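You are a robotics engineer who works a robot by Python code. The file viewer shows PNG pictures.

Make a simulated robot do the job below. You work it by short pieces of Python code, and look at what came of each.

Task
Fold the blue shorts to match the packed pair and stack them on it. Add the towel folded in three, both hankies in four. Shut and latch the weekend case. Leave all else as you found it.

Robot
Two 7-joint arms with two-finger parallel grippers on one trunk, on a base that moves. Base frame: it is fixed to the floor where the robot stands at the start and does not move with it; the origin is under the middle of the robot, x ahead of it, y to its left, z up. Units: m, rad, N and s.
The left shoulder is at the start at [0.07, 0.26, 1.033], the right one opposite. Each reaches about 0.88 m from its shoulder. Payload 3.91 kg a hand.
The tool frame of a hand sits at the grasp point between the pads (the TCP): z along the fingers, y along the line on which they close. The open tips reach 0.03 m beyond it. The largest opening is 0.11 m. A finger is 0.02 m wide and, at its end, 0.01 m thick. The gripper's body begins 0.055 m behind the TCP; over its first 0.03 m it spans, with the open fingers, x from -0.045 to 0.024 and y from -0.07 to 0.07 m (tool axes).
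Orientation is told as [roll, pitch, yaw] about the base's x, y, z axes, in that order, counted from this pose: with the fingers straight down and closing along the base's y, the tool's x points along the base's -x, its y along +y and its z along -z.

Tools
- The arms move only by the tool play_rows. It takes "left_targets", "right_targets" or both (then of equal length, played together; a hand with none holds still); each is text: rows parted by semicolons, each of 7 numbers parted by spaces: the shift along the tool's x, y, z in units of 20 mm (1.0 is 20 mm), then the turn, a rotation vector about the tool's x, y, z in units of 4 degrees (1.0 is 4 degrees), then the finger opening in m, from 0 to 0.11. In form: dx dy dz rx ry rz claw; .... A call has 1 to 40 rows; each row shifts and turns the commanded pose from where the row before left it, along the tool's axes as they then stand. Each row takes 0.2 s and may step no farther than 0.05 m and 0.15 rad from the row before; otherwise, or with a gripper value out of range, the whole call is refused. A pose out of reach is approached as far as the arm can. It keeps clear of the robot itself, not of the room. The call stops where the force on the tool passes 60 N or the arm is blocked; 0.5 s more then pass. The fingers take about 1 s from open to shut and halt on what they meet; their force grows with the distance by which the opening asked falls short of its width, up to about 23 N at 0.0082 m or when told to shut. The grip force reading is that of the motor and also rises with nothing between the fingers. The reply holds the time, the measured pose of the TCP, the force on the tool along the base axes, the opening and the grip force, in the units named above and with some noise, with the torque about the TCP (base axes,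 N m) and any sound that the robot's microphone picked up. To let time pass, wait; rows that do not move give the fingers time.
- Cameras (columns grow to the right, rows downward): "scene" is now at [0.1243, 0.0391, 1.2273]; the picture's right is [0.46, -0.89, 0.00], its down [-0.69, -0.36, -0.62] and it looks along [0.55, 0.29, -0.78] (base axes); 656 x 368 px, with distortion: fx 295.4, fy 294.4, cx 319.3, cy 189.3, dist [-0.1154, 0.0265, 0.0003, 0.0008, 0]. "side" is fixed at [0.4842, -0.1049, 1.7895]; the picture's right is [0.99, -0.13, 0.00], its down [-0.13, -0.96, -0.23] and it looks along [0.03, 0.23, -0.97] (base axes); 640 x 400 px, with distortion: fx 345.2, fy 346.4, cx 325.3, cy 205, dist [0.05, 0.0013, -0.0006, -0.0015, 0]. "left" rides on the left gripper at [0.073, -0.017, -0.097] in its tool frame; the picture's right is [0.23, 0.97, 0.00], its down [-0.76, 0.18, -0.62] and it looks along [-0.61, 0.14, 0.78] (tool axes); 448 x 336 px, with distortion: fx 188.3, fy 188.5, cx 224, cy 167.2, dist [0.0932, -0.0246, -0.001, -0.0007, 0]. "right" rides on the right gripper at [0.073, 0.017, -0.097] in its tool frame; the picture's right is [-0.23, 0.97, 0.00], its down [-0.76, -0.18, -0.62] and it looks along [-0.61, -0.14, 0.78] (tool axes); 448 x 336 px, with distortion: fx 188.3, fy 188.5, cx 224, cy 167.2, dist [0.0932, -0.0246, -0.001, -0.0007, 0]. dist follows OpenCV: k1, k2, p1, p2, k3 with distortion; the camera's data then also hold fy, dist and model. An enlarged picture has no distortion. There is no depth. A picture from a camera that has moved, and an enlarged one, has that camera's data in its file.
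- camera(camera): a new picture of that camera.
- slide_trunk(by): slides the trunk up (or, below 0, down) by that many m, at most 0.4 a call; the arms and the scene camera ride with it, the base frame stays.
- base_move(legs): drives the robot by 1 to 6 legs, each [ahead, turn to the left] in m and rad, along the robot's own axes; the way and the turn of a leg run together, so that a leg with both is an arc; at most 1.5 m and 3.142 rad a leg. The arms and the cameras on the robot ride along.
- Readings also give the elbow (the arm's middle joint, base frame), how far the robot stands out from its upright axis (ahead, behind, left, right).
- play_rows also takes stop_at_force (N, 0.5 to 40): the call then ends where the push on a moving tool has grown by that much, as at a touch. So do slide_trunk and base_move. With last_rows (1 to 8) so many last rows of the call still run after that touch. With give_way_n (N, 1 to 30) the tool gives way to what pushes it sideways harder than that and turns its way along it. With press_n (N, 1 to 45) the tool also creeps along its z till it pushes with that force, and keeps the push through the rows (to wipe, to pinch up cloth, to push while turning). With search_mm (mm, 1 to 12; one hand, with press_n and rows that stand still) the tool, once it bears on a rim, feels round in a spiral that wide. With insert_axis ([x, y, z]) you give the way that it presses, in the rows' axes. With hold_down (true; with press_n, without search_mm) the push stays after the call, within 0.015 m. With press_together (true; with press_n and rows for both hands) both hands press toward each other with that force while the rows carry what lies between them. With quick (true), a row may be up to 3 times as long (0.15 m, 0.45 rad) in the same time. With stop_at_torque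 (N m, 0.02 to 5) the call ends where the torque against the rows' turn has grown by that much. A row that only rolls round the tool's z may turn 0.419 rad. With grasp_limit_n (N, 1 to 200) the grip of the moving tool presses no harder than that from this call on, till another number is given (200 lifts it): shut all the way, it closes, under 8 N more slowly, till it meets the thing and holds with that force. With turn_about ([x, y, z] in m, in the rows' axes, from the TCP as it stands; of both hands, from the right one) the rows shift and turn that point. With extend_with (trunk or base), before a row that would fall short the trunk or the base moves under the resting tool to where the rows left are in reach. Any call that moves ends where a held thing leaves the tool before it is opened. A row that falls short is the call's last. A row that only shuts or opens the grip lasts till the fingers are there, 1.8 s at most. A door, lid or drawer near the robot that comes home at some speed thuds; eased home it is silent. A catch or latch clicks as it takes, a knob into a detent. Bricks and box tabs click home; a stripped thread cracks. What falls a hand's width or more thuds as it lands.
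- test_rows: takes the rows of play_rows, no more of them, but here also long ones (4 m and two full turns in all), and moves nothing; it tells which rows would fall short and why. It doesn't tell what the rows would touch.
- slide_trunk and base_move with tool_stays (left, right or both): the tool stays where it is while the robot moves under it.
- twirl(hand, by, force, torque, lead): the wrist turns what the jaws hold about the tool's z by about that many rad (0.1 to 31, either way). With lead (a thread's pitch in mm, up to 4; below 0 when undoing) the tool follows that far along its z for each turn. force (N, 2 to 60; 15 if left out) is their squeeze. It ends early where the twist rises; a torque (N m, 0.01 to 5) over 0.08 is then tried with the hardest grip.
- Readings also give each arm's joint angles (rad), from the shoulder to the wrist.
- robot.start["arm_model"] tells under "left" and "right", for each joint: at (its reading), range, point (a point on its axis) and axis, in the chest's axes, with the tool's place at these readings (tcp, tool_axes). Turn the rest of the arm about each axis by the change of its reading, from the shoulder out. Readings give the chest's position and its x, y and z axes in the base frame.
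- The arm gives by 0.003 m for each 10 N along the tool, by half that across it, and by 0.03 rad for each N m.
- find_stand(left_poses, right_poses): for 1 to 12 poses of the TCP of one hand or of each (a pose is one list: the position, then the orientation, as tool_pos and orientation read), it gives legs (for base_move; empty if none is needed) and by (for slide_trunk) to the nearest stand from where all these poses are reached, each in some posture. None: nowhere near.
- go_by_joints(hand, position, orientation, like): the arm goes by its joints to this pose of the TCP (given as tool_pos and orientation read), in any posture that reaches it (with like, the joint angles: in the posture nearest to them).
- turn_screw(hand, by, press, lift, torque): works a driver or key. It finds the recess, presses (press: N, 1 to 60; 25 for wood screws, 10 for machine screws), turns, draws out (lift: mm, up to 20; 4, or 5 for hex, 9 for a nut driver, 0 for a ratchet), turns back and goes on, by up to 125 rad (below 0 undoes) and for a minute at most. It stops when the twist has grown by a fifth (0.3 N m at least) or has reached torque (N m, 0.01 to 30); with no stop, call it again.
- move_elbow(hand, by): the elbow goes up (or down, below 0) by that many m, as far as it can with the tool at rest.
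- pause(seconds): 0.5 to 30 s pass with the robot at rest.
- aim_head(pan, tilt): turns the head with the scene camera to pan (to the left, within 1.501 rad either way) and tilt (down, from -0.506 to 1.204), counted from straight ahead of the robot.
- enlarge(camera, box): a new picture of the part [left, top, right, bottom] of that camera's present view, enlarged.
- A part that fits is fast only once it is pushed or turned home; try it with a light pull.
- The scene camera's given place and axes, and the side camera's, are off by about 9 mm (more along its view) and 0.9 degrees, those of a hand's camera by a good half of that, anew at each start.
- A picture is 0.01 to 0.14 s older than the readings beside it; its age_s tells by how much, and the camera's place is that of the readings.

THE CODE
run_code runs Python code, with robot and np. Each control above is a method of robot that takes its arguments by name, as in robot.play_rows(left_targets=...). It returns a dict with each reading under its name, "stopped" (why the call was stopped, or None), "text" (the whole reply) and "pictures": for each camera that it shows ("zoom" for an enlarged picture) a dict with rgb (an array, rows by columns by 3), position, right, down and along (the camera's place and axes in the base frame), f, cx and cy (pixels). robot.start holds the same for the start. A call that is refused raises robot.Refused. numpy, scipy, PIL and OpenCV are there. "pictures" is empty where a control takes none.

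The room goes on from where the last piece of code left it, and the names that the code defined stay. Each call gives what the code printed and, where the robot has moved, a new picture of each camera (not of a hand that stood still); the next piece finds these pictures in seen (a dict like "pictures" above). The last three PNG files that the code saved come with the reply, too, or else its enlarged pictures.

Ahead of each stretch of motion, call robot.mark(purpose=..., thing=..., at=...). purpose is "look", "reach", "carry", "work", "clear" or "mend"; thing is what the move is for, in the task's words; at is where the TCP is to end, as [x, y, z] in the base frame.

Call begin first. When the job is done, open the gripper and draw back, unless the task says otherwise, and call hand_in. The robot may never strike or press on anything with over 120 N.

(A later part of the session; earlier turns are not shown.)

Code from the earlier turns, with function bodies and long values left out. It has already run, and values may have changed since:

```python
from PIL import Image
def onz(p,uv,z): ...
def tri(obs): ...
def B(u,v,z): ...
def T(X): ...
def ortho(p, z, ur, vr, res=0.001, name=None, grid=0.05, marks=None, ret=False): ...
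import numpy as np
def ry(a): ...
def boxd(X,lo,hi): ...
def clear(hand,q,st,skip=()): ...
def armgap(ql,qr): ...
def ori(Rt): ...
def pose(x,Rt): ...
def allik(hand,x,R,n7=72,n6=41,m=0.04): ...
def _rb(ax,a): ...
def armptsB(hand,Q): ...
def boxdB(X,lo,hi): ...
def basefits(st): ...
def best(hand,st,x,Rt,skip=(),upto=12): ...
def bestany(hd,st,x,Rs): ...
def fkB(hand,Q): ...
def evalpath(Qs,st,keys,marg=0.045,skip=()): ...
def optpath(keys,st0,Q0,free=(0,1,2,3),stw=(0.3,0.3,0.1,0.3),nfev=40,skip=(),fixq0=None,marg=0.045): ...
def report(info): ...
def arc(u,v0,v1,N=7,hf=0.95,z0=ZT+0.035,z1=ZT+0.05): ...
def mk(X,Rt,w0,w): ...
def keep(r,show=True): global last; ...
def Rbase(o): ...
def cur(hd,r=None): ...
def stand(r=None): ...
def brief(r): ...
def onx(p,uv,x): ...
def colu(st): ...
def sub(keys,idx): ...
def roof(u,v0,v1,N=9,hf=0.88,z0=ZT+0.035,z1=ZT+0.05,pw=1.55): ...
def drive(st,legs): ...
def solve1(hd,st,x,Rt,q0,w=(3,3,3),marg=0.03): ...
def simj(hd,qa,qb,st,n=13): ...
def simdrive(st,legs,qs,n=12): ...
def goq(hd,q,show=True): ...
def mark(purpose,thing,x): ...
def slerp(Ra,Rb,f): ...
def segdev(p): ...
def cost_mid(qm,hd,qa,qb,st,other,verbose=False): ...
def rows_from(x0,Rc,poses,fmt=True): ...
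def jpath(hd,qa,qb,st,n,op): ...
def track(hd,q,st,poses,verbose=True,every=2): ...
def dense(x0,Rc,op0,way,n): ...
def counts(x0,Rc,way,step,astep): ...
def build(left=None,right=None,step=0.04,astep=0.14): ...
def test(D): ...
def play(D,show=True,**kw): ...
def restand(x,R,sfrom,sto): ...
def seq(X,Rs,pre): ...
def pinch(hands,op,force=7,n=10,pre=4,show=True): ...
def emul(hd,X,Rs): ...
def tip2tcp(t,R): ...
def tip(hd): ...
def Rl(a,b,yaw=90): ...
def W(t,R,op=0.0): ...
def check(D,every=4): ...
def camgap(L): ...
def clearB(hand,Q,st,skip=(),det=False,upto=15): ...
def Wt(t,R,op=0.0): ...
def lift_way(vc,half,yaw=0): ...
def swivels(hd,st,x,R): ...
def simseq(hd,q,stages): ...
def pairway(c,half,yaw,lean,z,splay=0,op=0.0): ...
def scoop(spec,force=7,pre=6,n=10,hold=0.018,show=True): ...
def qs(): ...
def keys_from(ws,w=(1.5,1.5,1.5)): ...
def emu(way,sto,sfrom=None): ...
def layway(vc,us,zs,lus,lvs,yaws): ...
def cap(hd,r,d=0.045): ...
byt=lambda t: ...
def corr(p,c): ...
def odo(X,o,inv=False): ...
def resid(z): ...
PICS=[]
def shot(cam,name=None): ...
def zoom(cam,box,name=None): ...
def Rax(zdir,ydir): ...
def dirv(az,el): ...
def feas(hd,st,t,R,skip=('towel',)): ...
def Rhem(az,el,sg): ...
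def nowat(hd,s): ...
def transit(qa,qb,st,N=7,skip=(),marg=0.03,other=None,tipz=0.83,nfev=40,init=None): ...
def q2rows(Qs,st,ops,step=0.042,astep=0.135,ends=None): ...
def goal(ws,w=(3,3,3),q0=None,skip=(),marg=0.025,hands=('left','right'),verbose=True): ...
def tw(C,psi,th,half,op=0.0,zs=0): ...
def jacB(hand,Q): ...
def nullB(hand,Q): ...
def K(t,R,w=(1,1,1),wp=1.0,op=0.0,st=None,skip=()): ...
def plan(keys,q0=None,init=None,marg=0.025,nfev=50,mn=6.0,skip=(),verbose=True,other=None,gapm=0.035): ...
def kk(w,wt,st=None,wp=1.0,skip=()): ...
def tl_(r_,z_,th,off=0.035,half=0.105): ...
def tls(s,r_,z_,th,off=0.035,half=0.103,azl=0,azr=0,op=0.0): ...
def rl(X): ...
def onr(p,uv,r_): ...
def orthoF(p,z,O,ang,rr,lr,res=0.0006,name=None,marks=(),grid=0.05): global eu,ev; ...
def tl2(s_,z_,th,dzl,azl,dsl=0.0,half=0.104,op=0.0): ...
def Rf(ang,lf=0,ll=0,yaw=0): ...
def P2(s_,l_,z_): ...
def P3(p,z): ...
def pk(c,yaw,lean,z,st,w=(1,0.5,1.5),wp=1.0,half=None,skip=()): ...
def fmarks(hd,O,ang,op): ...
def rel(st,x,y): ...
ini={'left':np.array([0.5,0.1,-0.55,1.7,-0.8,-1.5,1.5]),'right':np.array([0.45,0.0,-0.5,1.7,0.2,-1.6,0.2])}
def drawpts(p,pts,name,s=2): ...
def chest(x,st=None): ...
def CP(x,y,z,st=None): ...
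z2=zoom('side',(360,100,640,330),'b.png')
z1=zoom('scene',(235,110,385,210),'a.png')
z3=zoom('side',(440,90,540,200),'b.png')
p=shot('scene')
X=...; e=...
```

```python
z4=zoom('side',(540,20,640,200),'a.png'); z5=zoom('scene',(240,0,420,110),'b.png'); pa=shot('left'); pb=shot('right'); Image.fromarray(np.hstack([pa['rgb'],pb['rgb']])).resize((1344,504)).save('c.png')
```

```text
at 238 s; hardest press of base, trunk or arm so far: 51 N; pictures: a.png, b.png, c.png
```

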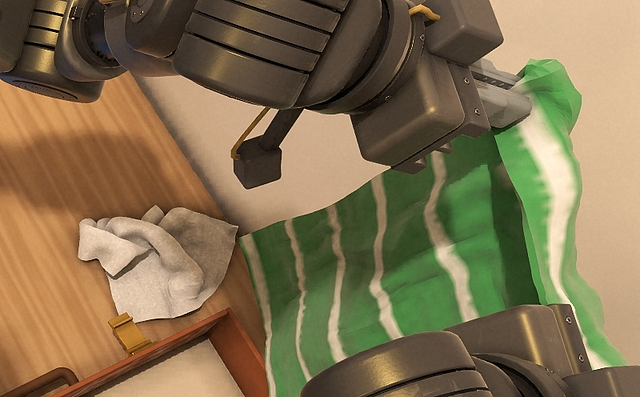

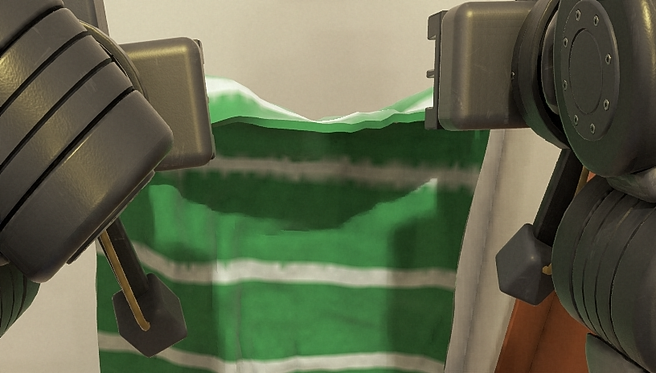

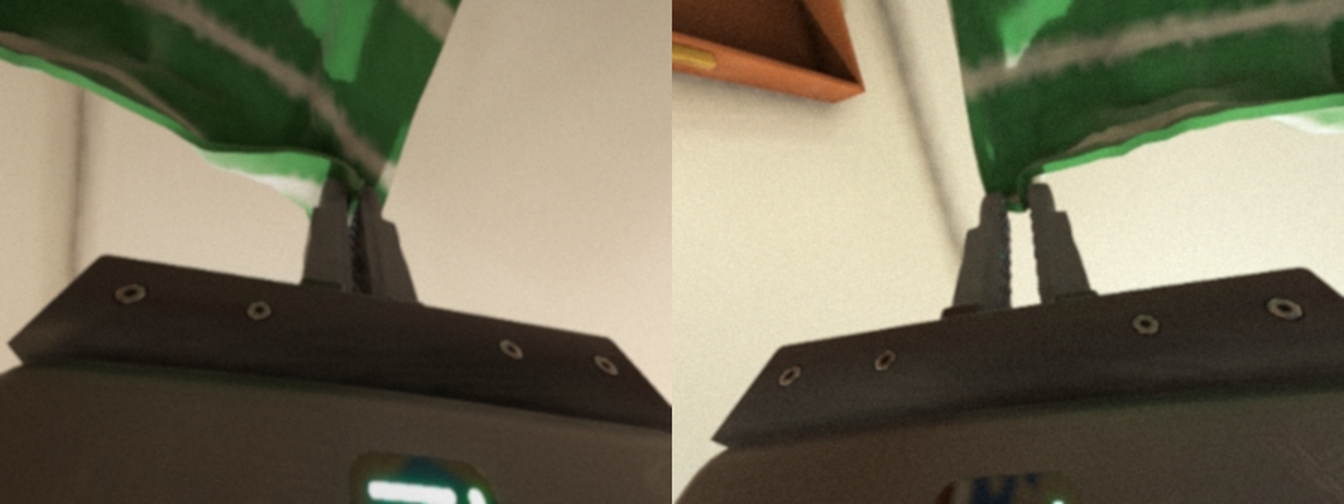

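```python
s1=stand(); 
def pk2(c,yaw,lean,z,dz=0.0,**kw):
    a,b=pk(c,yaw,lean,z,None,**kw); a['t'][2]-=dz/2; b['t'][2]+=dz/2; return a,b
vc=-0.295
ks=[pk2((0.875,vc),0,55,1.30,0.026),pk2((0.885,vc),0,52,1.21,0.026),pk2((0.81,vc),0,48,1.135,0.024),pk2((0.735,vc),0,45,1.06,0.022),pk2((0.81,vc),0,45,0.99,0.02),pk2((0.895,vc),0,45,0.92,0.015),pk2((0.825,vc),0,33,0.86,0.008),pk2((0.755,vc),0,18,0.812)]
I=plan({'left':[k[0] for k in ks],'right':[k[1] for k in ks]},init=ini,nfev=80,mn=10)
D=build(left=I['way']['left'][:1],right=I['way']['right'][:1],step=0.02,astep=0.07)
if check(D,3):
    mark('carry','towel',(I['way']['left'][0][0]+I['way']['right'][0][0])/2); play(D)
    z1=zoom('scene',(255,110,405,210),'a.png'); z3=zoom('side',(440,120,560,260),'b.png')
```

```text
cost 0.413
l 0 [ 0.875 -0.192  1.287] az -25 el -23 dev [20. -8.  1.] q [ 0.95  0.14 -0.82  2.07 -0.29 -1.86  1.37] wallB 0.221 self0.129 cam0.060 gap0.083
l 1 [ 0.885 -0.192  1.197] az -18 el -31 dev [12. -5.  0.] q [ 0.9   0.16 -0.93  1.93 -0.29 -1.86  1.52] wallB 0.213 self0.124 cam0.067 gap0.074
l 2 [ 0.81  -0.192  1.123] az -24 el -38 dev [15. -1.  0.] q [ 0.76  0.16 -1.03  2.03 -0.27 -1.86  1.63] lid 0.255 self0.107 cam0.072 gap0.077
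l 3 [ 0.735 -0.192  1.049] az -28 el -46 dev [15.  5. -0.] q [ 0.63  0.12 -1.12  2.03 -0.24 -1.86  1.73] case 0.215 self0.085 cam0.076 gap0.066
l 4 [ 0.81  -0.192  0.98 ] az  -7 el -48 dev [1. 3. 0.] q [ 0.71  0.1  -1.17  1.65 -0.24 -1.79  1.79] case 0.144 self0.091 cam0.082 gap0.050
l 5 [ 0.895 -0.192  0.913] az  -6 el -49 dev [-0.  4. -0.] q [ 0.76  0.11 -1.17  1.3  -0.23 -1.45  1.78] case 0.080 self0.100 cam0.096 gap0.046
l 6 [ 0.825 -0.192  0.856] az  -7 el -59 dev [-0.  2.  0.] q [ 0.62  0.06 -1.09  1.29 -0.26 -1.44  1.77] case 0.047 self0.075 cam0.096 gap0.046
l 7 [ 0.755 -0.192  0.812] az  -8 el -69 dev [-1. -3.  0.] q [ 0.49 -0.02 -0.96  1.25 -0.32 -1.44  1.73] case 0.024 self0.047 cam0.095 gap0.046
r 0 [ 0.875 -0.398  1.313] az -11 el -30 dev [12. -5.  1.] q [ 0.85 -0.25 -0.01  1.82  0.04 -1.64 -0.28] wallR 0.112 self0.082 cam0.013 gap0.083
r 1 [ 0.885 -0.398  1.223] az  -8 el -41 dev [10.  3. -0.] q [ 0.79 -0.25  0.02  1.68  0.02 -1.63 -0.33] lid 0.050 self0.074 cam0.014 gap0.074
r 2 [ 0.81  -0.398  1.147] az -10 el -43 dev [11.  1.  0.] q [ 0.53 -0.25  0.05  1.92 -0.01 -1.65 -0.4 ] lid 0.025 self0.036 cam0.013 gap0.077
r 3 [ 0.735 -0.398  1.071] az -19 el -47 dev [17.  4. -0.] q [ 0.3  -0.06 -0.11  2.07 -0.04 -1.63 -0.22] lid 0.036 self0.035 cam0.013 gap0.066
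r 4 [ 0.81  -0.398  1.   ] az -12 el -56 dev [11. 11. -0.] q [ 0.44 -0.14 -0.05  1.63 -0.06 -1.5  -0.28] lid 0.024 self0.036 cam0.024 gap0.050
r 5 [ 0.895 -0.398  0.928] az  -9 el -49 dev [10.  4. -0.] q [ 0.54 -0.17 -0.02  1.16 -0.07 -1.   -0.29] lid 0.023 self0.046 cam0.061 gap0.046
r 6 [ 0.825 -0.398  0.864] az -11 el -58 dev [10.  2. -0.] q [ 0.43 -0.12 -0.06  1.22 -0.04 -1.12 -0.31] lid 0.023 self0.037 cam0.053 gap0.046
r 7 [ 0.755 -0.398  0.812] az -18 el -72 dev [10.  1. -0.] q [ 0.38 -0.06 -0.14  1.22  0.   -1.28 -0.31] lid 0.022 self0.041 cam0.040 gap0.046
4 every row is in reach
l 0 [ 0.88  -0.162  1.341] e0.000 [ 0.95  0.1  -0.64  2.06 -0.27 -1.86  1.04] elb [0.77 0.11 1.18] cam 0.044 self 0.127
l 3 [ 0.85  -0.18   1.299] e0.000 [ 0.95  0.14 -0.82  2.07 -0.3  -1.86  1.37] elb [0.77 0.12 1.18] cam 0.060 self 0.129
r 0 [ 0.831 -0.363  1.347] e0.000 [ 0.85 -0.11 -0.28  1.93  0.11 -1.68  0.06] elb [ 0.53 -0.32  1.16] cam 0.013 self 0.095
r 3 [ 0.849 -0.393  1.328] e0.000 [ 0.85 -0.25 -0.01  1.82  0.05 -1.64 -0.29] elb [ 0.54 -0.27  1.16] cam 0.013 self 0.082
gap 0.065
t 239.5 stopped: None stand [ 0.293  0.041 -0.478  1.382]
  l [ 0.8503 -0.1802  1.2981] lean [ 65. -44.] yaw-20 open 0.0046 grip 17.9 F [-0.1 -0.3 -0.2] q [ 0.96  0.14 -0.83  2.07 -0.3  -1.86  1.37] cam 0.061
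  r [ 0.8497 -0.3934  1.3276] lean [ 60. -18.] yaw-9 open 0.0112 grip 22.5 F [ 0.5  0.5 -0.5] q [ 0.85 -0.25 -0.01  1.82  0.04 -1.64 -0.29] cam 0.013
   > left joints allow a turn about the tool's z of: [1.047, -1.745]
   > right joints allow a turn about the tool's z of: [4.189, -1.222]
   > hardest press of base, trunk or arm so far: 51 N
at 240 s; hardest press of base, trunk or arm so far: 51 N; pictures: scene, right, left, side, a.png, b.png
```

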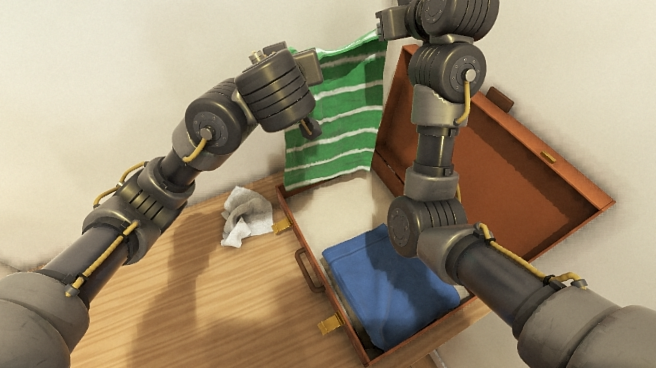

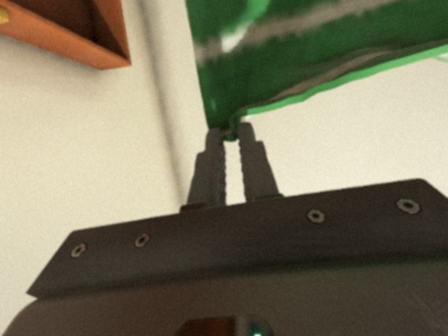

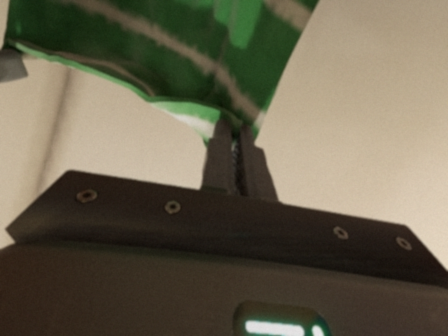

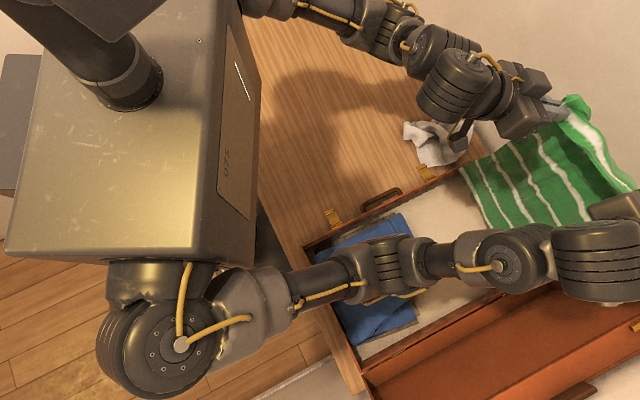

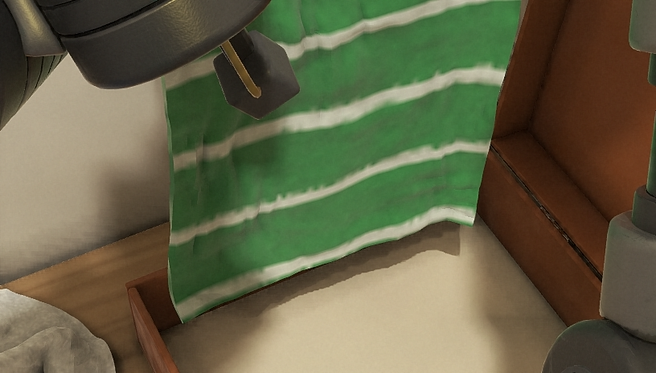

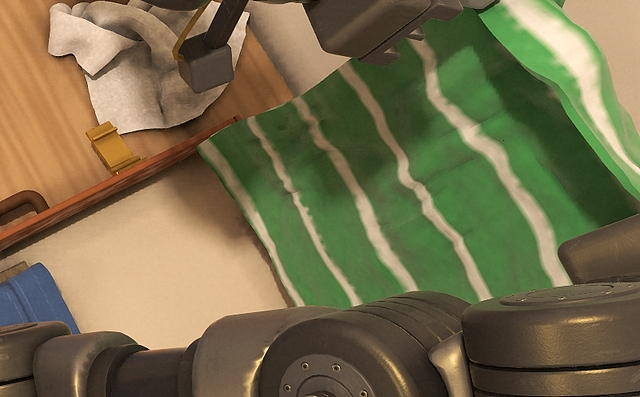

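```python
z1=zoom('scene',(255,110,405,210),'a.png'); z3=zoom('side',(440,120,560,260),'b.png')
X,e=tri([(z1,(183,323)),(z3,(197,148))]); print(T(X).round(3),np.round(e,4))
for z in (0.87,0.89,0.91): print(z,T(onz(z1,(183,323),z)).round(3),T(onz(z3,(197,148),z)).round(3),T(onz(z1,(474,225),z)).round(3),T(onz(z1,(330,260),z)).round(3))
print('case corner',T(onz(z1,(127,285),0.868)).round(3),T(onz(z3,(240,114),0.868)).round(3))
```

```text
[ 0.855 -0.151  0.921] [0.0047 0.0047]
0.87 [ 0.884 -0.163  0.87 ] [ 0.886 -0.143  0.87 ] [ 0.862 -0.423  0.87 ] [ 0.885 -0.297  0.87 ]
0.89 [ 0.871 -0.159  0.89 ] [ 0.876 -0.145  0.89 ] [ 0.849 -0.411  0.89 ] [ 0.872 -0.289  0.89 ]
0.91 [ 0.858 -0.155  0.91 ] [ 0.866 -0.147  0.91 ] [ 0.836 -0.4    0.91 ] [ 0.859 -0.281  0.91 ]
case corner [ 0.941 -0.138  0.868] [ 0.943 -0.131  0.868]
at 242 s; hardest press of base, trunk or arm so far: 51 N; pictures: a.png, b.png
```

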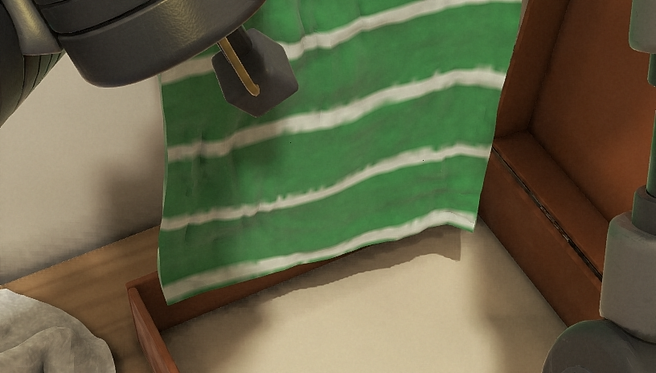

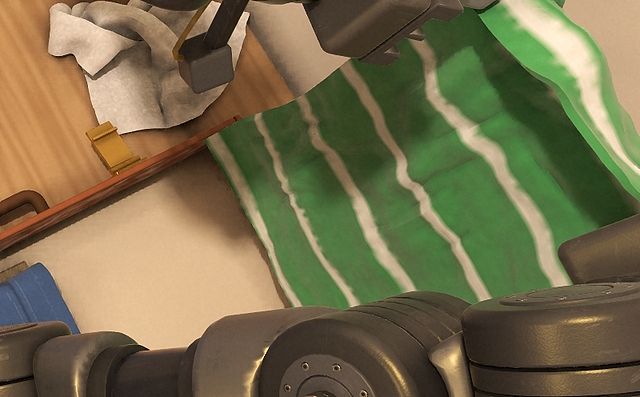

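```python
ks=[pk2((0.90,-0.304),5,55,1.255,0.032),pk2((0.905,-0.303),5,53,1.205,0.032),pk2((0.88,-0.30),4,52,1.175,0.03),pk2((0.81,-0.297),2,48,1.11,0.027),pk2((0.745,vc),0,45,1.05,0.024),pk2((0.81,vc),0,45,0.985,0.02),pk2((0.895,vc),0,45,0.915,0.015),pk2((0.825,vc),0,33,0.86,0.008),pk2((0.755,vc),0,18,0.812)]
I=plan({'left':[k[0] for k in ks],'right':[k[1] for k in ks]},init=ini,nfev=80,mn=10,verbose=False); print(I['cost'])
D=build(left=I['way']['left'][:5],right=I['way']['right'][:5],step=0.017,astep=0.06)
if check(D,3):
    mark('work','towel',(I['way']['left'][4][0]+I['way']['right'][4][0])/2); play(D)
    z1=zoom('scene',(255,130,425,260),'a.png'); z3=zoom('side',(380,130,560,300),'b.png')
```

```text
0.42801676056188204
22 every row is in reach
l 0 [ 0.854 -0.183  1.287] e0.000 [ 0.96  0.15 -0.85  2.04 -0.3  -1.86  1.42] elb [0.77 0.12 1.18] cam 0.063 self 0.130
l 3 [ 0.866 -0.193  1.253] e0.000 [ 0.97  0.14 -0.92  1.93 -0.3  -1.86  1.54] elb [0.78 0.12 1.18] cam 0.068 self 0.130
l 6 [ 0.871 -0.194  1.205] e0.000 [ 0.94  0.14 -0.97  1.84 -0.29 -1.86  1.6 ] elb [0.77 0.12 1.17] cam 0.071 self 0.126
l 9 [ 0.849 -0.19   1.177] e0.000 [ 0.89  0.15 -1.01  1.89 -0.28 -1.86  1.64] elb [0.76 0.13 1.16] cam 0.073 self 0.121
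l 12 [ 0.817 -0.188  1.146] e0.000 [ 0.82  0.15 -1.04  1.93 -0.27 -1.87  1.66] elb [0.74 0.13 1.14] cam 0.073 self 0.113
l 15 [ 0.785 -0.186  1.116] e0.000 [ 0.75  0.15 -1.07  1.97 -0.26 -1.86  1.69] elb [0.73 0.14 1.12] cam 0.075 self 0.105
l 18 [ 0.756 -0.184  1.088] e0.000 [ 0.7   0.13 -1.11  1.98 -0.25 -1.87  1.72] elb [0.71 0.14 1.1 ] cam 0.076 self 0.096
l 21 [ 0.726 -0.183  1.06 ] e0.000 [ 0.65  0.12 -1.14  1.98 -0.24 -1.86  1.75] elb [0.7  0.15 1.09] cam 0.077 self 0.087
r 0 [ 0.859 -0.396  1.318] e0.000 [ 0.86 -0.26  0.01  1.76  0.04 -1.64 -0.31] elb [ 0.54 -0.27  1.17] cam 0.013 self 0.084
r 3 [ 0.886 -0.404  1.29 ] e0.000 [ 0.92 -0.26  0.04  1.58  0.01 -1.64 -0.37] elb [ 0.55 -0.28  1.18] cam 0.013 lid 0.086
r 6 [ 0.893 -0.404  1.243] e0.000 [ 0.9  -0.26  0.06  1.47 -0.01 -1.65 -0.39] elb [ 0.55 -0.28  1.18] cam 0.014 lid 0.048
r 9 [ 0.866 -0.401  1.211] e0.000 [ 0.79 -0.25  0.06  1.6  -0.01 -1.65 -0.4 ] elb [ 0.53 -0.27  1.15] cam 0.014 lid 0.027
r 12 [ 0.83  -0.398  1.178] e0.000 [ 0.66 -0.24  0.04  1.74 -0.02 -1.66 -0.4 ] elb [ 0.5  -0.26  1.11] cam 0.013 lid 0.019
r 15 [ 0.793 -0.396  1.145] e0.000 [ 0.53 -0.22  0.03  1.86 -0.03 -1.64 -0.4 ] elb [ 0.46 -0.25  1.08] cam 0.014 lid 0.023
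r 18 [ 0.76  -0.394  1.115] e0.000 [ 0.42 -0.15 -0.04  1.95 -0.02 -1.64 -0.33] elb [ 0.42 -0.25  1.05] cam 0.013 lid 0.029
r 21 [ 0.726 -0.392  1.085] e0.000 [ 0.32 -0.07 -0.11  2.01 -0.03 -1.63 -0.23] elb [ 0.38 -0.27  1.03] cam 0.013 lid 0.034
gap 0.063
t 246.6 stopped: None stand [ 0.293  0.041 -0.478  1.382]
  l [ 0.7251 -0.184   1.0603] lean [ 41. -21.] yaw-10 open 0.0045 grip 18.4 F [-0.3 -0.2 -0.5] q [ 0.65  0.12 -1.15  1.98 -0.22 -1.86  1.74] cam 0.077
  r [ 0.7261 -0.3918  1.0845] lean [ 39. -16.] yaw-9 open 0.011 grip 22.4 F [ 0.6  0.3 -0.6] q [ 0.32 -0.06 -0.11  2.01 -0.04 -1.63 -0.22] cam 0.013
   > left joints allow a turn about the tool's z of: [1.396, -1.396]
   > right joints allow a turn about the tool's z of: [3.84, -1.396]
   > hardest press of base, trunk or arm so far: 51 N
at 247 s; hardest press of base, trunk or arm so far: 51 N; pictures: scene, right, left, side, a.png, b.png
```

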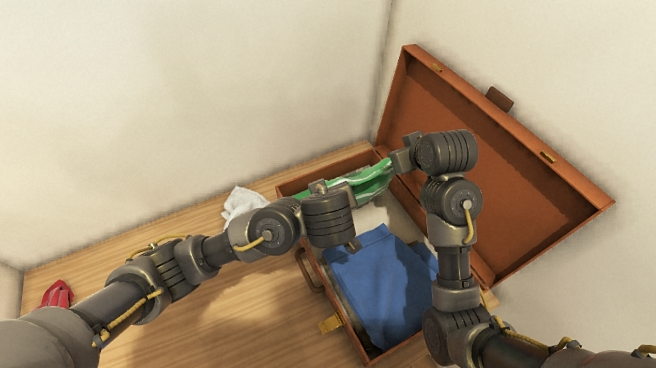

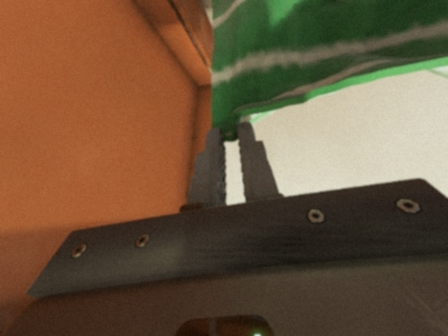

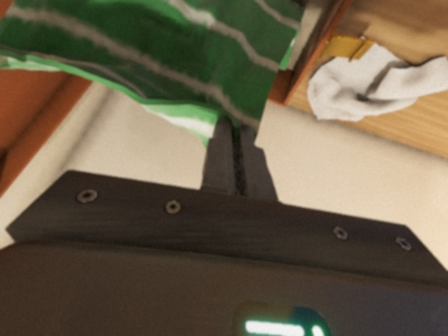

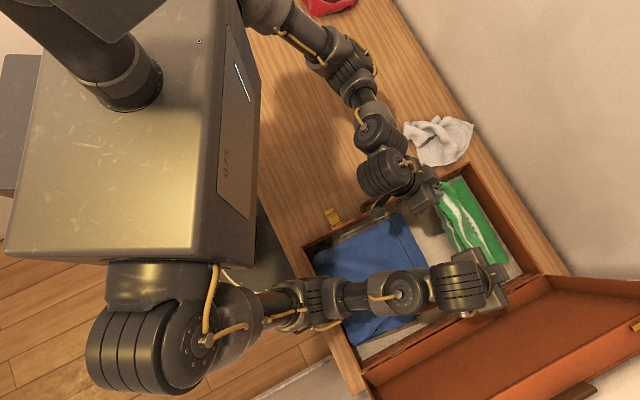

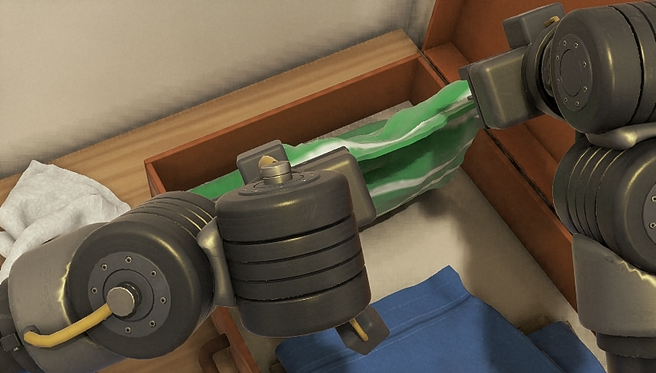

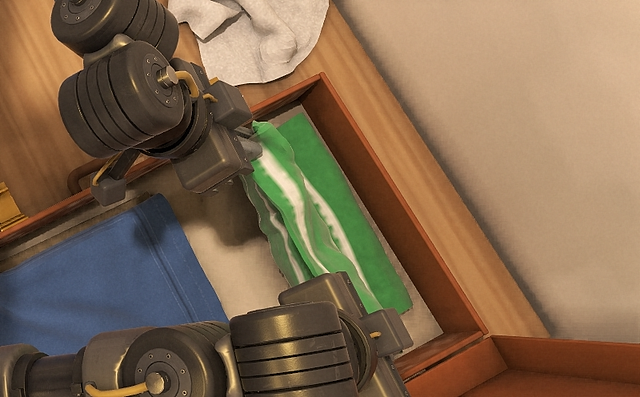

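```python
z3=zoom('side',(425,165,520,285)); ortho(z3,0.797,(0.70,0.96),(-0.50,-0.12),0.0005,'a.png')
z1=zoom('scene',(285,145,405,225),'b.png'); z4=zoom('side',(440,170,480,200),'c.png')
```

```text
at 248 s; hardest press of base, trunk or arm so far: 51 N; pictures: a.png, b.png, c.png
```

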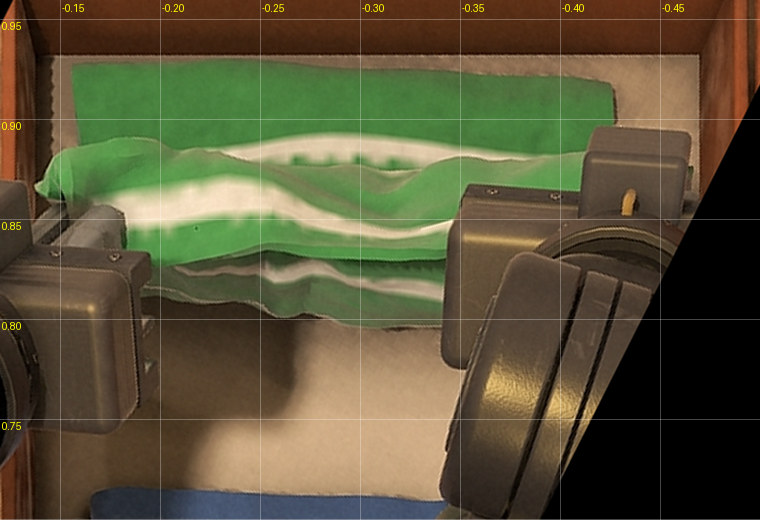

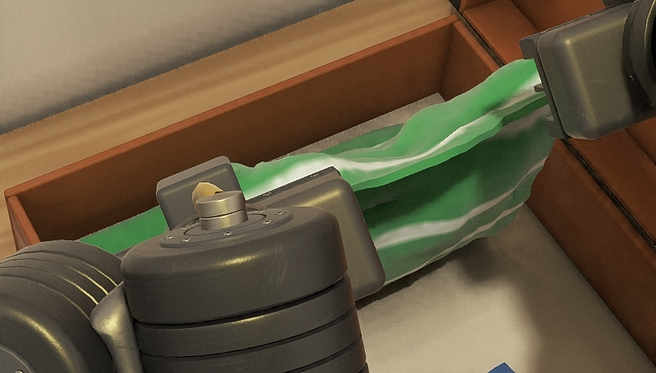

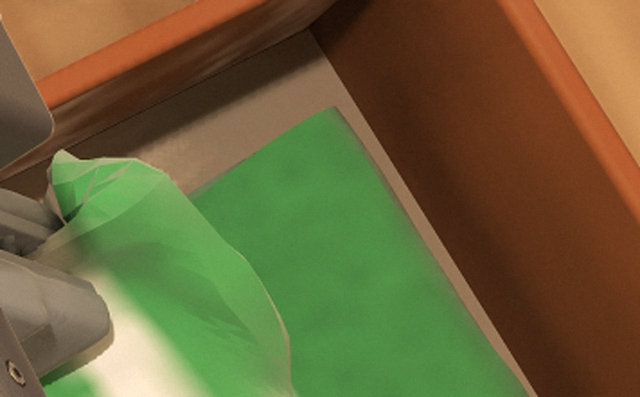

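```python
ks=[pk2((0.81,-0.298),2,48,1.12,0.027),pk2((0.86,-0.302),3,52,1.185,0.03),pk2((0.885,-0.304),4,54,1.245,0.032)]
I=plan({'left':[k[0] for k in ks],'right':[k[1] for k in ks]},init=ini,nfev=80,mn=10,verbose=False); print(I['cost'])
D=build(left=I['way']['left'],right=I['way']['right'],step=0.022,astep=0.07)
if check(D,4):
    mark('mend','towel',(I['way']['left'][-1][0]+I['way']['right'][-1][0])/2); play(D)
    z1=zoom('scene',(265,130,405,220),'a.png'); z3=zoom('side',(430,150,550,280),'b.png')
```

```text
0.21421288997764426
12 every row is in reach
l 0 [ 0.737 -0.184  1.073] e0.000 [ 0.67  0.13 -1.13  1.98 -0.22 -1.87  1.72] elb [0.7  0.14 1.09] cam 0.076 self 0.091
l 4 [ 0.785 -0.186  1.125] e0.000 [ 0.76  0.15 -1.07  1.99 -0.24 -1.86  1.67] elb [0.73 0.14 1.12] cam 0.074 self 0.106
l 8 [ 0.831 -0.19   1.186] e0.000 [ 0.88  0.16 -1.02  1.96 -0.27 -1.86  1.62] elb [0.76 0.13 1.15] cam 0.072 self 0.121
l 11 [ 0.853 -0.192  1.242] e0.000 [ 0.97  0.17 -0.99  1.96 -0.29 -1.86  1.59] elb [0.78 0.13 1.18] cam 0.070 self 0.132
r 0 [ 0.739 -0.393  1.098] e0.000 [ 0.36 -0.1  -0.08  1.99 -0.03 -1.64 -0.27] elb [ 0.4  -0.26  1.04] cam 0.013 self 0.032
r 4 [ 0.792 -0.397  1.154] e0.000 [ 0.53 -0.23  0.04  1.88 -0.03 -1.64 -0.4 ] elb [ 0.46 -0.24  1.08] cam 0.014 lid 0.022
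r 8 [ 0.843 -0.402  1.22 ] e0.000 [ 0.73 -0.25  0.05  1.74 -0.01 -1.65 -0.39] elb [ 0.52 -0.26  1.13] cam 0.013 lid 0.031
r 11 [ 0.869 -0.403  1.28 ] e0.000 [ 0.86 -0.25  0.04  1.67  0.   -1.64 -0.36] elb [ 0.54 -0.27  1.17] cam 0.013 lid 0.076
gap 0.064
t 250.9 stopped: None stand [ 0.294  0.042 -0.478  1.382]
  l [ 0.8524 -0.1914  1.2435] lean [ 62. -34.] yaw-13 open 0.0045 grip 17.7 F [-0.1 -0.6 -0.4] q [ 0.98  0.17 -1.    1.97 -0.28 -1.87  1.59] cam 0.070
  r [ 0.8693 -0.4033  1.2799] lean [ 51. -11.] yaw-5 open 0.011 grip 22.1 F [ 0.4  0.5 -0.7] q [ 0.86 -0.26  0.04  1.66 -0.   -1.64 -0.36] cam 0.013
   > left joints allow a turn about the tool's z of: [1.222, -1.571]
   > right joints allow a turn about the tool's z of: [4.363, -3.665]
   > hardest press of base, trunk or arm so far: 51 N
at 251 s; hardest press of base, trunk or arm so far: 51 N; pictures: scene, right, left, side, a.png, b.png
```

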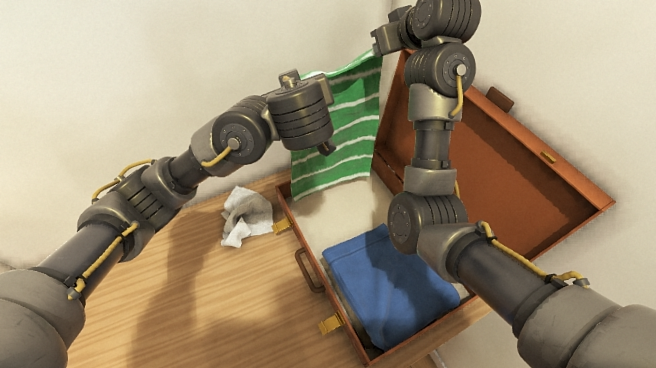

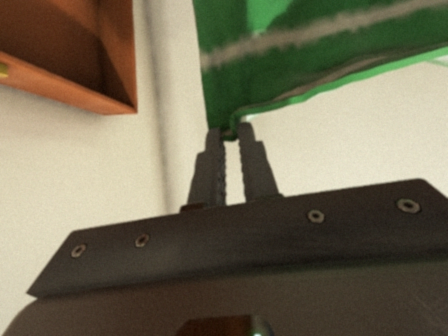

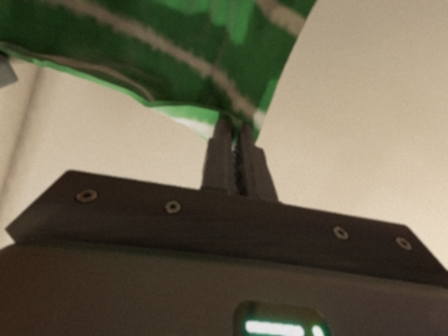

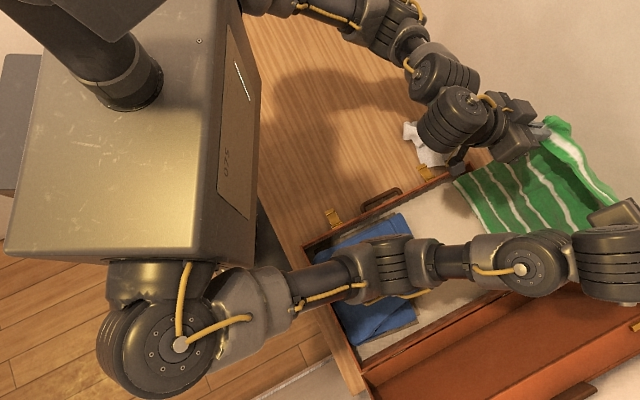

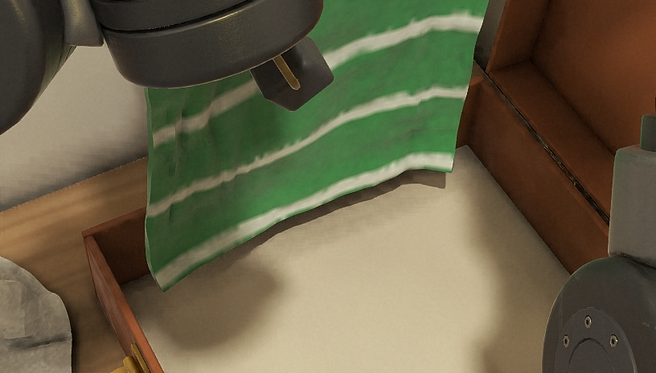

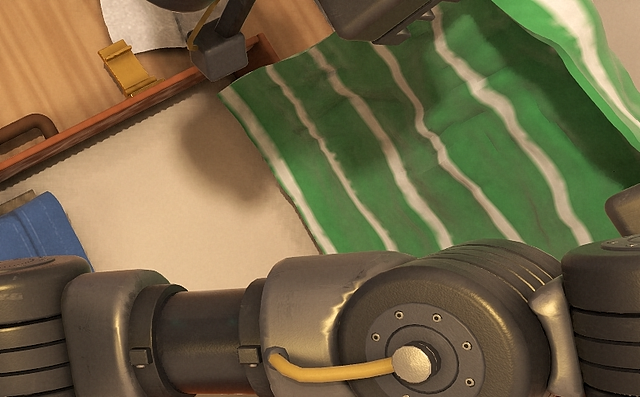

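```python
print(last['time'],tip('left').round(3),tip('right').round(3))
z1=zoom('scene',(280,160,385,215),'a.png'); z3=zoom('side',(440,165,520,245),'b.png')
for z in (0.81,0.83,0.85): print(z,T(onz(PICS[-4],(164,291),z)).round(3),T(onz(PICS[-3],(219,96),z)).round(3),T(onz(PICS[-4],(453,173),z)).round(3),T(onz(PICS[-4],(300,210),z)).round(3))
```

```text
250.9 [ 0.878 -0.2    1.23 ] [ 0.893 -0.407  1.261]
0.81 [ 0.905 -0.182  0.81 ] [ 0.902 -0.16   0.81 ] [ 0.9   -0.441  0.81 ] [ 0.925 -0.311  0.81 ]
0.83 [ 0.892 -0.177  0.83 ] [ 0.892 -0.162  0.83 ] [ 0.888 -0.43   0.83 ] [ 0.912 -0.304  0.83 ]
0.85 [ 0.879 -0.173  0.85 ] [ 0.883 -0.164  0.85 ] [ 0.875 -0.419  0.85 ] [ 0.898 -0.296  0.85 ]
at 255 s; hardest press of base, trunk or arm so far: 51 N; pictures: a.png, b.png
```

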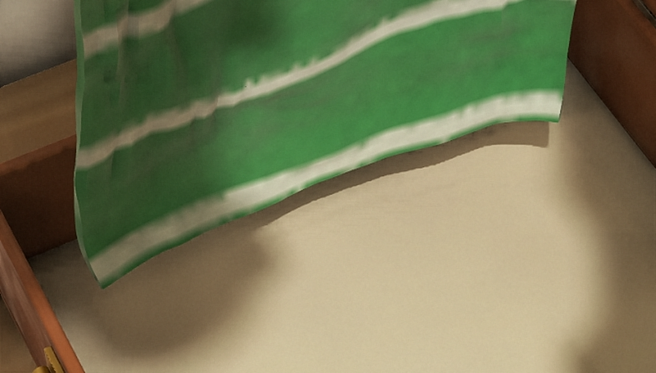

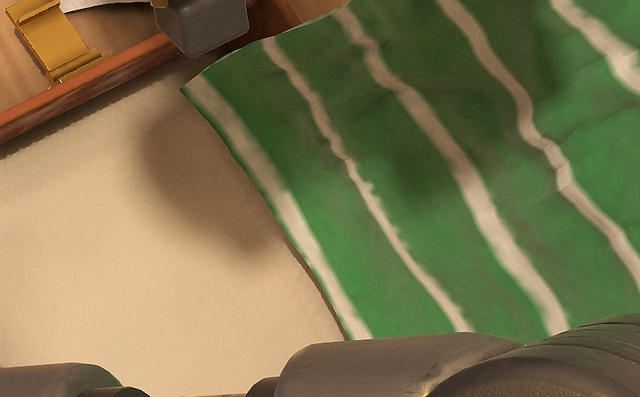

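```python
zs=dict(z3); zs['position']=np.array(z3['position'])+(B(-0.002,-0.007,0)-B(0,0,0))
X,e=tri([(z1,(103,289)),(zs,(180,90))]); print('left corner',T(X).round(3),np.round(e,4))
S=onz(z1,(548,147),0.793); print('shadow of right corner',T(S).round(3))
for z in (0.81,0.82,0.83,0.84,0.85,0.86):
    C=T(onz(z1,(559,122),z)); d=C-T(S); print(z,C.round(3),'dir to light',(d/d[2]).round(2))
print('dir to side cam',((T(z3['position'])-T(S))/(T(z3['position'])-T(S))[2]).round(2))
# light direction from the left hand camera cube and its shadow at t=204
print([ (i,p['cam'],p['t'],p['rgb'].shape) for i,p in enumerate(PICS) if 186<=p['t']<=205 and p['cam']=='scene'])
```

```text
left corner [ 0.864 -0.17   0.854] [0.0008 0.0008]
shadow of right corner [ 0.873 -0.433  0.793]
0.81 [ 0.874 -0.439  0.81 ] dir to light [ 0.08 -0.31  1.  ]
0.82 [ 0.868 -0.433  0.82 ] dir to light [-0.17  0.01  1.  ]
0.83 [ 0.862 -0.428  0.83 ] dir to light [-0.29  0.15  1.  ]
0.84 [ 0.856 -0.422  0.84 ] dir to light [-0.35  0.24  1.  ]
0.85 [ 0.85  -0.417  0.85 ] dir to light [-0.4   0.29  1.  ]
0.86 [ 0.844 -0.411  0.86 ] dir to light [-0.43  0.33  1.  ]
dir to side cam [-0.45  0.18  1.  ]
[(26, 'scene', 187.4, (373, 656, 3)), (30, 'scene', 189.8, (373, 656, 3)), (34, 'scene', 193.9, (373, 656, 3)), (35, 'scene', 193.9, (373, 656, 3)), (40, 'scene', 199.4, (373, 656, 3)), (43, 'scene', 202.3, (373, 656, 3)), (47, 'scene', 202.3, (373, 656, 3)), (49, 'scene', 204.1, (373, 656, 3))]
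at 255 s; hardest press of base, trunk or arm so far: 51 N; pictures: none, as the robot has not moved
```

```python
ks=[pk2((0.90,-0.301),3,53,1.232,0.034),pk2((0.905,-0.30),3,53,1.219,0.034),pk2((0.875,-0.299),3,52,1.209,0.034),pk2((0.835,-0.298),2,50,1.194,0.034),pk2((0.81,-0.298),2,49,1.172,0.032)]
I=plan({'left':[k[0] for k in ks],'right':[k[1] for k in ks]},init=ini,nfev=80,mn=10,verbose=False); print(I['cost'])
D=build(left=I['way']['left'],right=I['way']['right'],step=0.012,astep=0.05)
if check(D,4):
    mark('work','towel',(I['way']['left'][-1][0]+I['way']['right'][-1][0])/2); play(D)
    z1=zoom('scene',(280,155,395,220),'a.png'); z3=zoom('side',(430,165,530,265),'b.png')
```

```text
0.34608643892894253
14 every row is in reach
l 0 [ 0.861 -0.191  1.236] e0.000 [ 0.98  0.17 -0.99  1.93 -0.28 -1.86  1.58] elb [0.78 0.13 1.18] cam 0.070 self 0.132
l 4 [ 0.865 -0.189  1.214] e0.000 [ 0.95  0.16 -0.99  1.9  -0.27 -1.86  1.58] elb [0.77 0.13 1.18] cam 0.070 self 0.129
l 8 [ 0.827 -0.186  1.2  ] e0.000 [ 0.88  0.17 -1.    2.01 -0.26 -1.86  1.59] elb [0.76 0.14 1.15] cam 0.070 self 0.123
l 12 [ 0.792 -0.184  1.18 ] e0.000 [ 0.81  0.16 -1.02  2.08 -0.24 -1.86  1.6 ] elb [0.74 0.14 1.13] cam 0.071 self 0.114
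l 13 [ 0.784 -0.183  1.173] e0.000 [ 0.79  0.16 -1.03  2.09 -0.23 -1.86  1.6 ] elb [0.74 0.14 1.13] cam 0.071 self 0.112
r 0 [ 0.876 -0.402  1.274] e0.000 [ 0.87 -0.26  0.04  1.62  0.   -1.64 -0.36] elb [ 0.55 -0.28  1.17] cam 0.013 lid 0.072
r 4 [ 0.878 -0.4    1.253] e0.000 [ 0.85 -0.25  0.04  1.59 -0.   -1.64 -0.36] elb [ 0.54 -0.27  1.16] cam 0.013 lid 0.056
r 8 [ 0.836 -0.398  1.237] e0.000 [ 0.72 -0.25  0.04  1.8  -0.01 -1.65 -0.37] elb [ 0.51 -0.26  1.13] cam 0.013 lid 0.045
r 12 [ 0.799 -0.397  1.214] e0.000 [ 0.6  -0.25  0.05  1.94 -0.02 -1.65 -0.39] elb [ 0.49 -0.25  1.1 ] cam 0.013 lid 0.033
r 13 [ 0.79  -0.396  1.206] e0.000 [ 0.57 -0.25  0.05  1.97 -0.02 -1.65 -0.4 ] elb [ 0.48 -0.24  1.09] cam 0.013 lid 0.031
gap 0.077
t 258.3 stopped: None stand [ 0.294  0.042 -0.478  1.382]
  l [ 0.7844 -0.1835  1.1727] lean [ 52. -34.] yaw-16 open 0.0046 grip 18.2 F [-0.  -0.4 -0.1] q [ 0.78  0.15 -1.01  2.09 -0.26 -1.86  1.61] cam 0.071
  r [ 0.7902 -0.3969  1.2058] lean [ 52. -14.] yaw-7 open 0.0112 grip 23.0 F [ 0.6  0.9 -0.5] q [ 0.57 -0.24  0.03  1.97  0.03 -1.66 -0.43] cam 0.013
   > left joints allow a turn about the tool's z of: [1.222, -1.571]
   > right joints allow a turn about the tool's z of: [4.014, 0.0]
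   > hardest press of base, trunk or arm so far: 51 N
at 259 s; hardest press of base, trunk or arm so far: 51 N; pictures: scene, right, left, side, a.png, b.png
```

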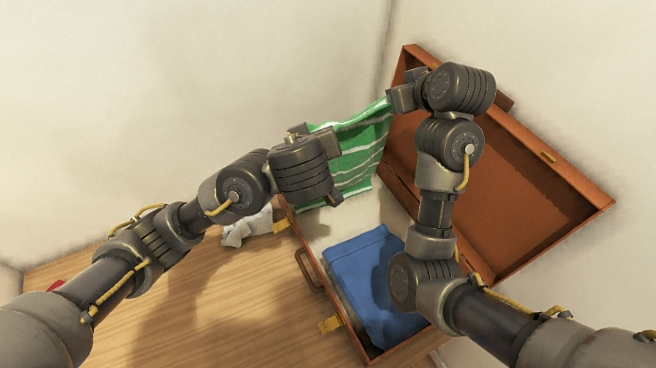

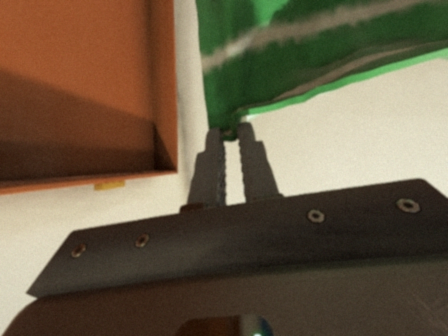

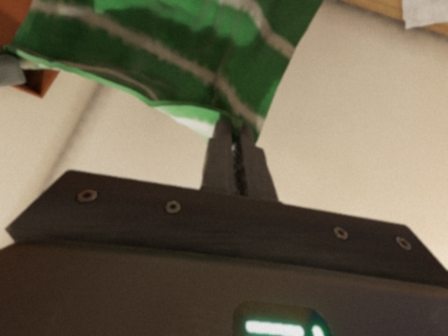

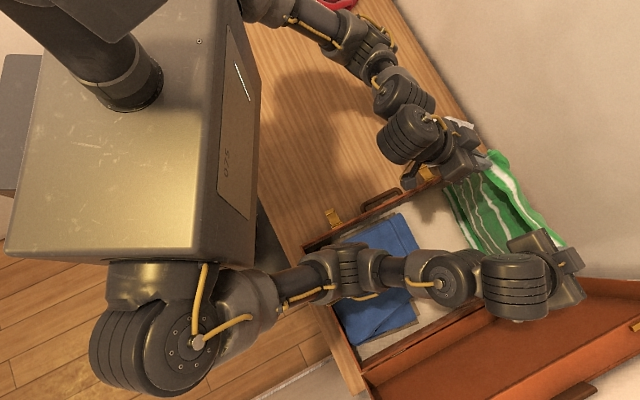

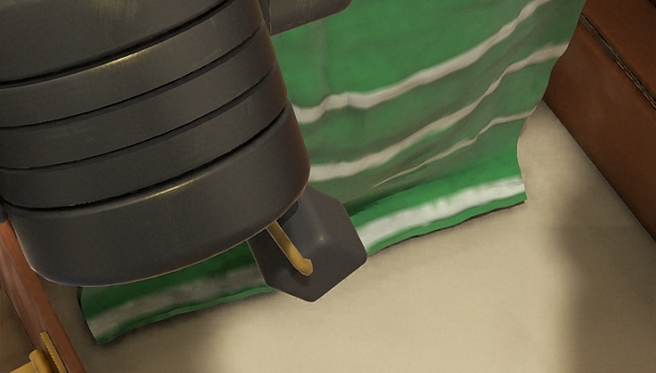

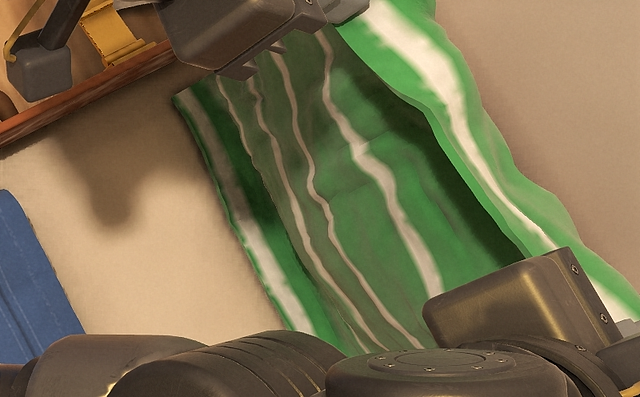

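```python
ks=[pk2((0.86,-0.298),2,54,1.25,0.036),pk2((0.905,-0.299),2,58,1.305,0.038),pk2((0.955,-0.30),2,62,1.305,0.038),pk2((0.978,-0.30),2,64,1.29,0.038),pk2((0.978,-0.30),2,64,1.248,0.038),
    pk2((0.93,-0.299),2,58,1.222,0.036),pk2((0.89,-0.298),2,54,1.185,0.034),pk2((0.865,-0.297),1,52,1.135,0.032),pk2((0.78,-0.296),0,47,1.10,0.03),pk2((0.70,-0.295),0,42,1.075,0.026)]
I=plan({'left':[k[0] for k in ks],'right':[k[1] for k in ks]},init=ini,nfev=80,mn=10)
D=build(left=I['way']['left'][:5],right=I['way']['right'][:5],step=0.018,astep=0.06); ok=check(D,4)
```

```text
cost 0.581
l 0 [ 0.856 -0.195  1.232] az -24 el -26 dev [20. -6.  0.] q [ 0.93  0.18 -0.96  2.06 -0.3  -1.86  1.55] wallB 0.239 self0.129 cam0.069 gap0.085
l 1 [ 0.901 -0.196  1.286] az -19 el -21 dev [16. -9.  0.] q [ 1.05  0.18 -0.94  1.96 -0.34 -1.86  1.53] wallB 0.204 self0.141 cam0.068 gap0.082
l 2 [ 0.951 -0.197  1.286] az -10 el -23 dev [ 8. -5.  0.] q [ 1.13  0.16 -0.95  1.75 -0.34 -1.86  1.54] wallB 0.162 self0.144 cam0.068 gap0.071
l 3 [ 0.974 -0.197  1.271] az  -4 el -24 dev [ 2. -1. -0.] q [ 1.16  0.14 -0.98  1.62 -0.34 -1.86  1.56] wallB 0.142 self0.144 cam0.070 gap0.060
l 4 [ 0.974 -0.197  1.229] az  -2 el -27 dev [1. 1. 0.] q [ 1.12  0.14 -1.03  1.58 -0.33 -1.84  1.61] wallB 0.141 self0.141 cam0.072 gap0.057
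l 5 [ 0.926 -0.196  1.204] az  -9 el -28 dev [ 7. -3. -0.] q [ 1.03  0.16 -1.03  1.76 -0.31 -1.86  1.63] wallB 0.183 self0.136 cam0.072 gap0.073
l 6 [ 0.886 -0.195  1.168] az -14 el -32 dev [10. -3.  0.] q [ 0.93  0.17 -1.04  1.86 -0.29 -1.86  1.64] wallB 0.215 self0.127 cam0.073 gap0.076
l 7 [ 0.863 -0.194  1.119] az -14 el -36 dev [ 8. -0. -0.] q [ 0.85  0.15 -1.06  1.84 -0.27 -1.86  1.66] wallB 0.234 self0.117 cam0.074 gap0.063
l 8 [ 0.78  -0.193  1.085] az -25 el -42 dev [15.  2. -0.] q [ 0.71  0.14 -1.09  2.02 -0.24 -1.86  1.68] case 0.238 self0.099 cam0.074 gap0.070
l 9 [ 0.7   -0.192  1.062] az -37 el -47 dev [21.  5. -0.] q [ 0.58  0.11 -1.12  2.13 -0.2  -1.86  1.69] case 0.233 self0.078 cam0.075 gap0.073
r 0 [ 0.864 -0.401  1.268] az -10 el -33 dev [13. -2. -0.] q [ 0.77 -0.25  0.01  1.83  0.06 -1.65 -0.38] lid 0.080 self0.072 cam0.013 gap0.085
r 1 [ 0.909 -0.402  1.324] az  -9 el -34 dev [13.  2. -0.] q [ 0.96 -0.26  0.    1.63  0.08 -1.64 -0.33] wallR 0.105 self0.096 cam0.013 gap0.082
r 2 [ 0.959 -0.403  1.324] az  -9 el -39 dev [12. 11. -1.] q [ 1.11 -0.26 -0.    1.33  0.08 -1.57 -0.32] wallR 0.102 self0.109 cam0.019 gap0.071
r 3 [ 0.982 -0.403  1.309] az -10 el -39 dev [13. 14. -1.] q [ 1.13 -0.26 -0.01  1.21  0.09 -1.48 -0.31] wallR 0.103 self0.111 cam0.026 gap0.060
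r 4 [ 0.982 -0.403  1.267] az  -9 el -41 dev [12. 15. -1.] q [ 1.07 -0.26 -0.01  1.21  0.08 -1.44 -0.32] lid 0.086 self0.106 cam0.029 gap0.057
r 5 [ 0.934 -0.402  1.24 ] az  -6 el -45 dev [10. 13. -0.] q [ 0.96 -0.25  0.02  1.4   0.05 -1.61 -0.36] lid 0.064 self0.096 cam0.016 gap0.073
r 6 [ 0.894 -0.401  1.202] az  -6 el -45 dev [10.  9. -0.] q [ 0.81 -0.25  0.04  1.59  0.04 -1.64 -0.39] lid 0.035 self0.078 cam0.014 gap0.076
r 7 [ 0.867 -0.4    1.151] az -10 el -42 dev [11.  4. -0.] q [ 0.63 -0.24  0.01  1.72  0.03 -1.53 -0.39] lid 0.023 self0.053 cam0.022 gap0.063
r 8 [ 0.78  -0.399  1.115] az -15 el -44 dev [15.  2.  0.] q [ 0.43 -0.13 -0.08  1.99  0.04 -1.64 -0.31] lid 0.031 self0.036 cam0.013 gap0.070
r 9 [ 0.7   -0.398  1.088] az -20 el -43 dev [18. -3.  0.] q [ 0.22 -0.05 -0.1   2.22  0.03 -1.64 -0.28] lid 0.039 self0.036 cam0.013 gap0.073
19 every row is in reach
l 0 [ 0.792 -0.184  1.185] e0.000 [ 0.8   0.16 -1.    2.09 -0.27 -1.87  1.6 ] elb [0.74 0.14 1.13] cam 0.071 self 0.113
l 4 [ 0.824 -0.184  1.233] e0.000 [ 0.9   0.17 -0.97  2.07 -0.3  -1.87  1.56] elb [0.77 0.13 1.16] cam 0.069 self 0.126
l 8 [ 0.858 -0.186  1.276] e0.000 [ 1.    0.17 -0.94  2.01 -0.32 -1.87  1.53] elb [0.78 0.13 1.19] cam 0.068 self 0.136
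l 12 [ 0.908 -0.19   1.297] e0.000 [ 1.1   0.16 -0.94  1.83 -0.34 -1.86  1.53] elb [0.8  0.11 1.23] cam 0.068 self 0.143
l 16 [ 0.947 -0.195  1.27 ] e0.000 [ 1.15  0.14 -1.    1.61 -0.34 -1.85  1.58] elb [0.8  0.1  1.24] cam 0.071 wallB 0.142
l 18 [ 0.948 -0.196  1.242] e0.000 [ 1.12  0.14 -1.02  1.58 -0.33 -1.84  1.61] elb [0.8  0.1  1.23] cam 0.073 self 0.141
r 0 [ 0.798 -0.397  1.219] e0.000 [ 0.6  -0.24  0.03  1.95  0.04 -1.66 -0.42] elb [ 0.49 -0.25  1.1 ] cam 0.013 lid 0.035
r 4 [ 0.831 -0.397  1.271] e0.000 [ 0.74 -0.25  0.01  1.86  0.05 -1.65 -0.38] elb [ 0.52 -0.26  1.13] cam 0.013 self 0.068
r 8 [ 0.866 -0.397  1.318] e0.000 [ 0.89 -0.25  0.    1.72  0.07 -1.65 -0.35] elb [ 0.55 -0.28  1.17] cam 0.013 self 0.087
r 12 [ 0.918 -0.399  1.342] e0.000 [ 1.06 -0.25 -0.    1.44  0.08 -1.6  -0.32] elb [ 0.58 -0.29  1.23] cam 0.016 wallR 0.103
r 16 [ 0.959 -0.399  1.314] e0.000 [ 1.11 -0.26 -0.01  1.21  0.08 -1.47 -0.31] elb [ 0.58 -0.29  1.25] cam 0.027 wallR 0.103
r 18 [ 0.959 -0.399  1.287] e0.000 [ 1.07 -0.26 -0.01  1.21  0.07 -1.44 -0.32] elb [ 0.58 -0.29  1.23] cam 0.029 lid 0.086
gap 0.057
at 260 s; hardest press of base, trunk or arm so far: 51 N; pictures: scene, side
```

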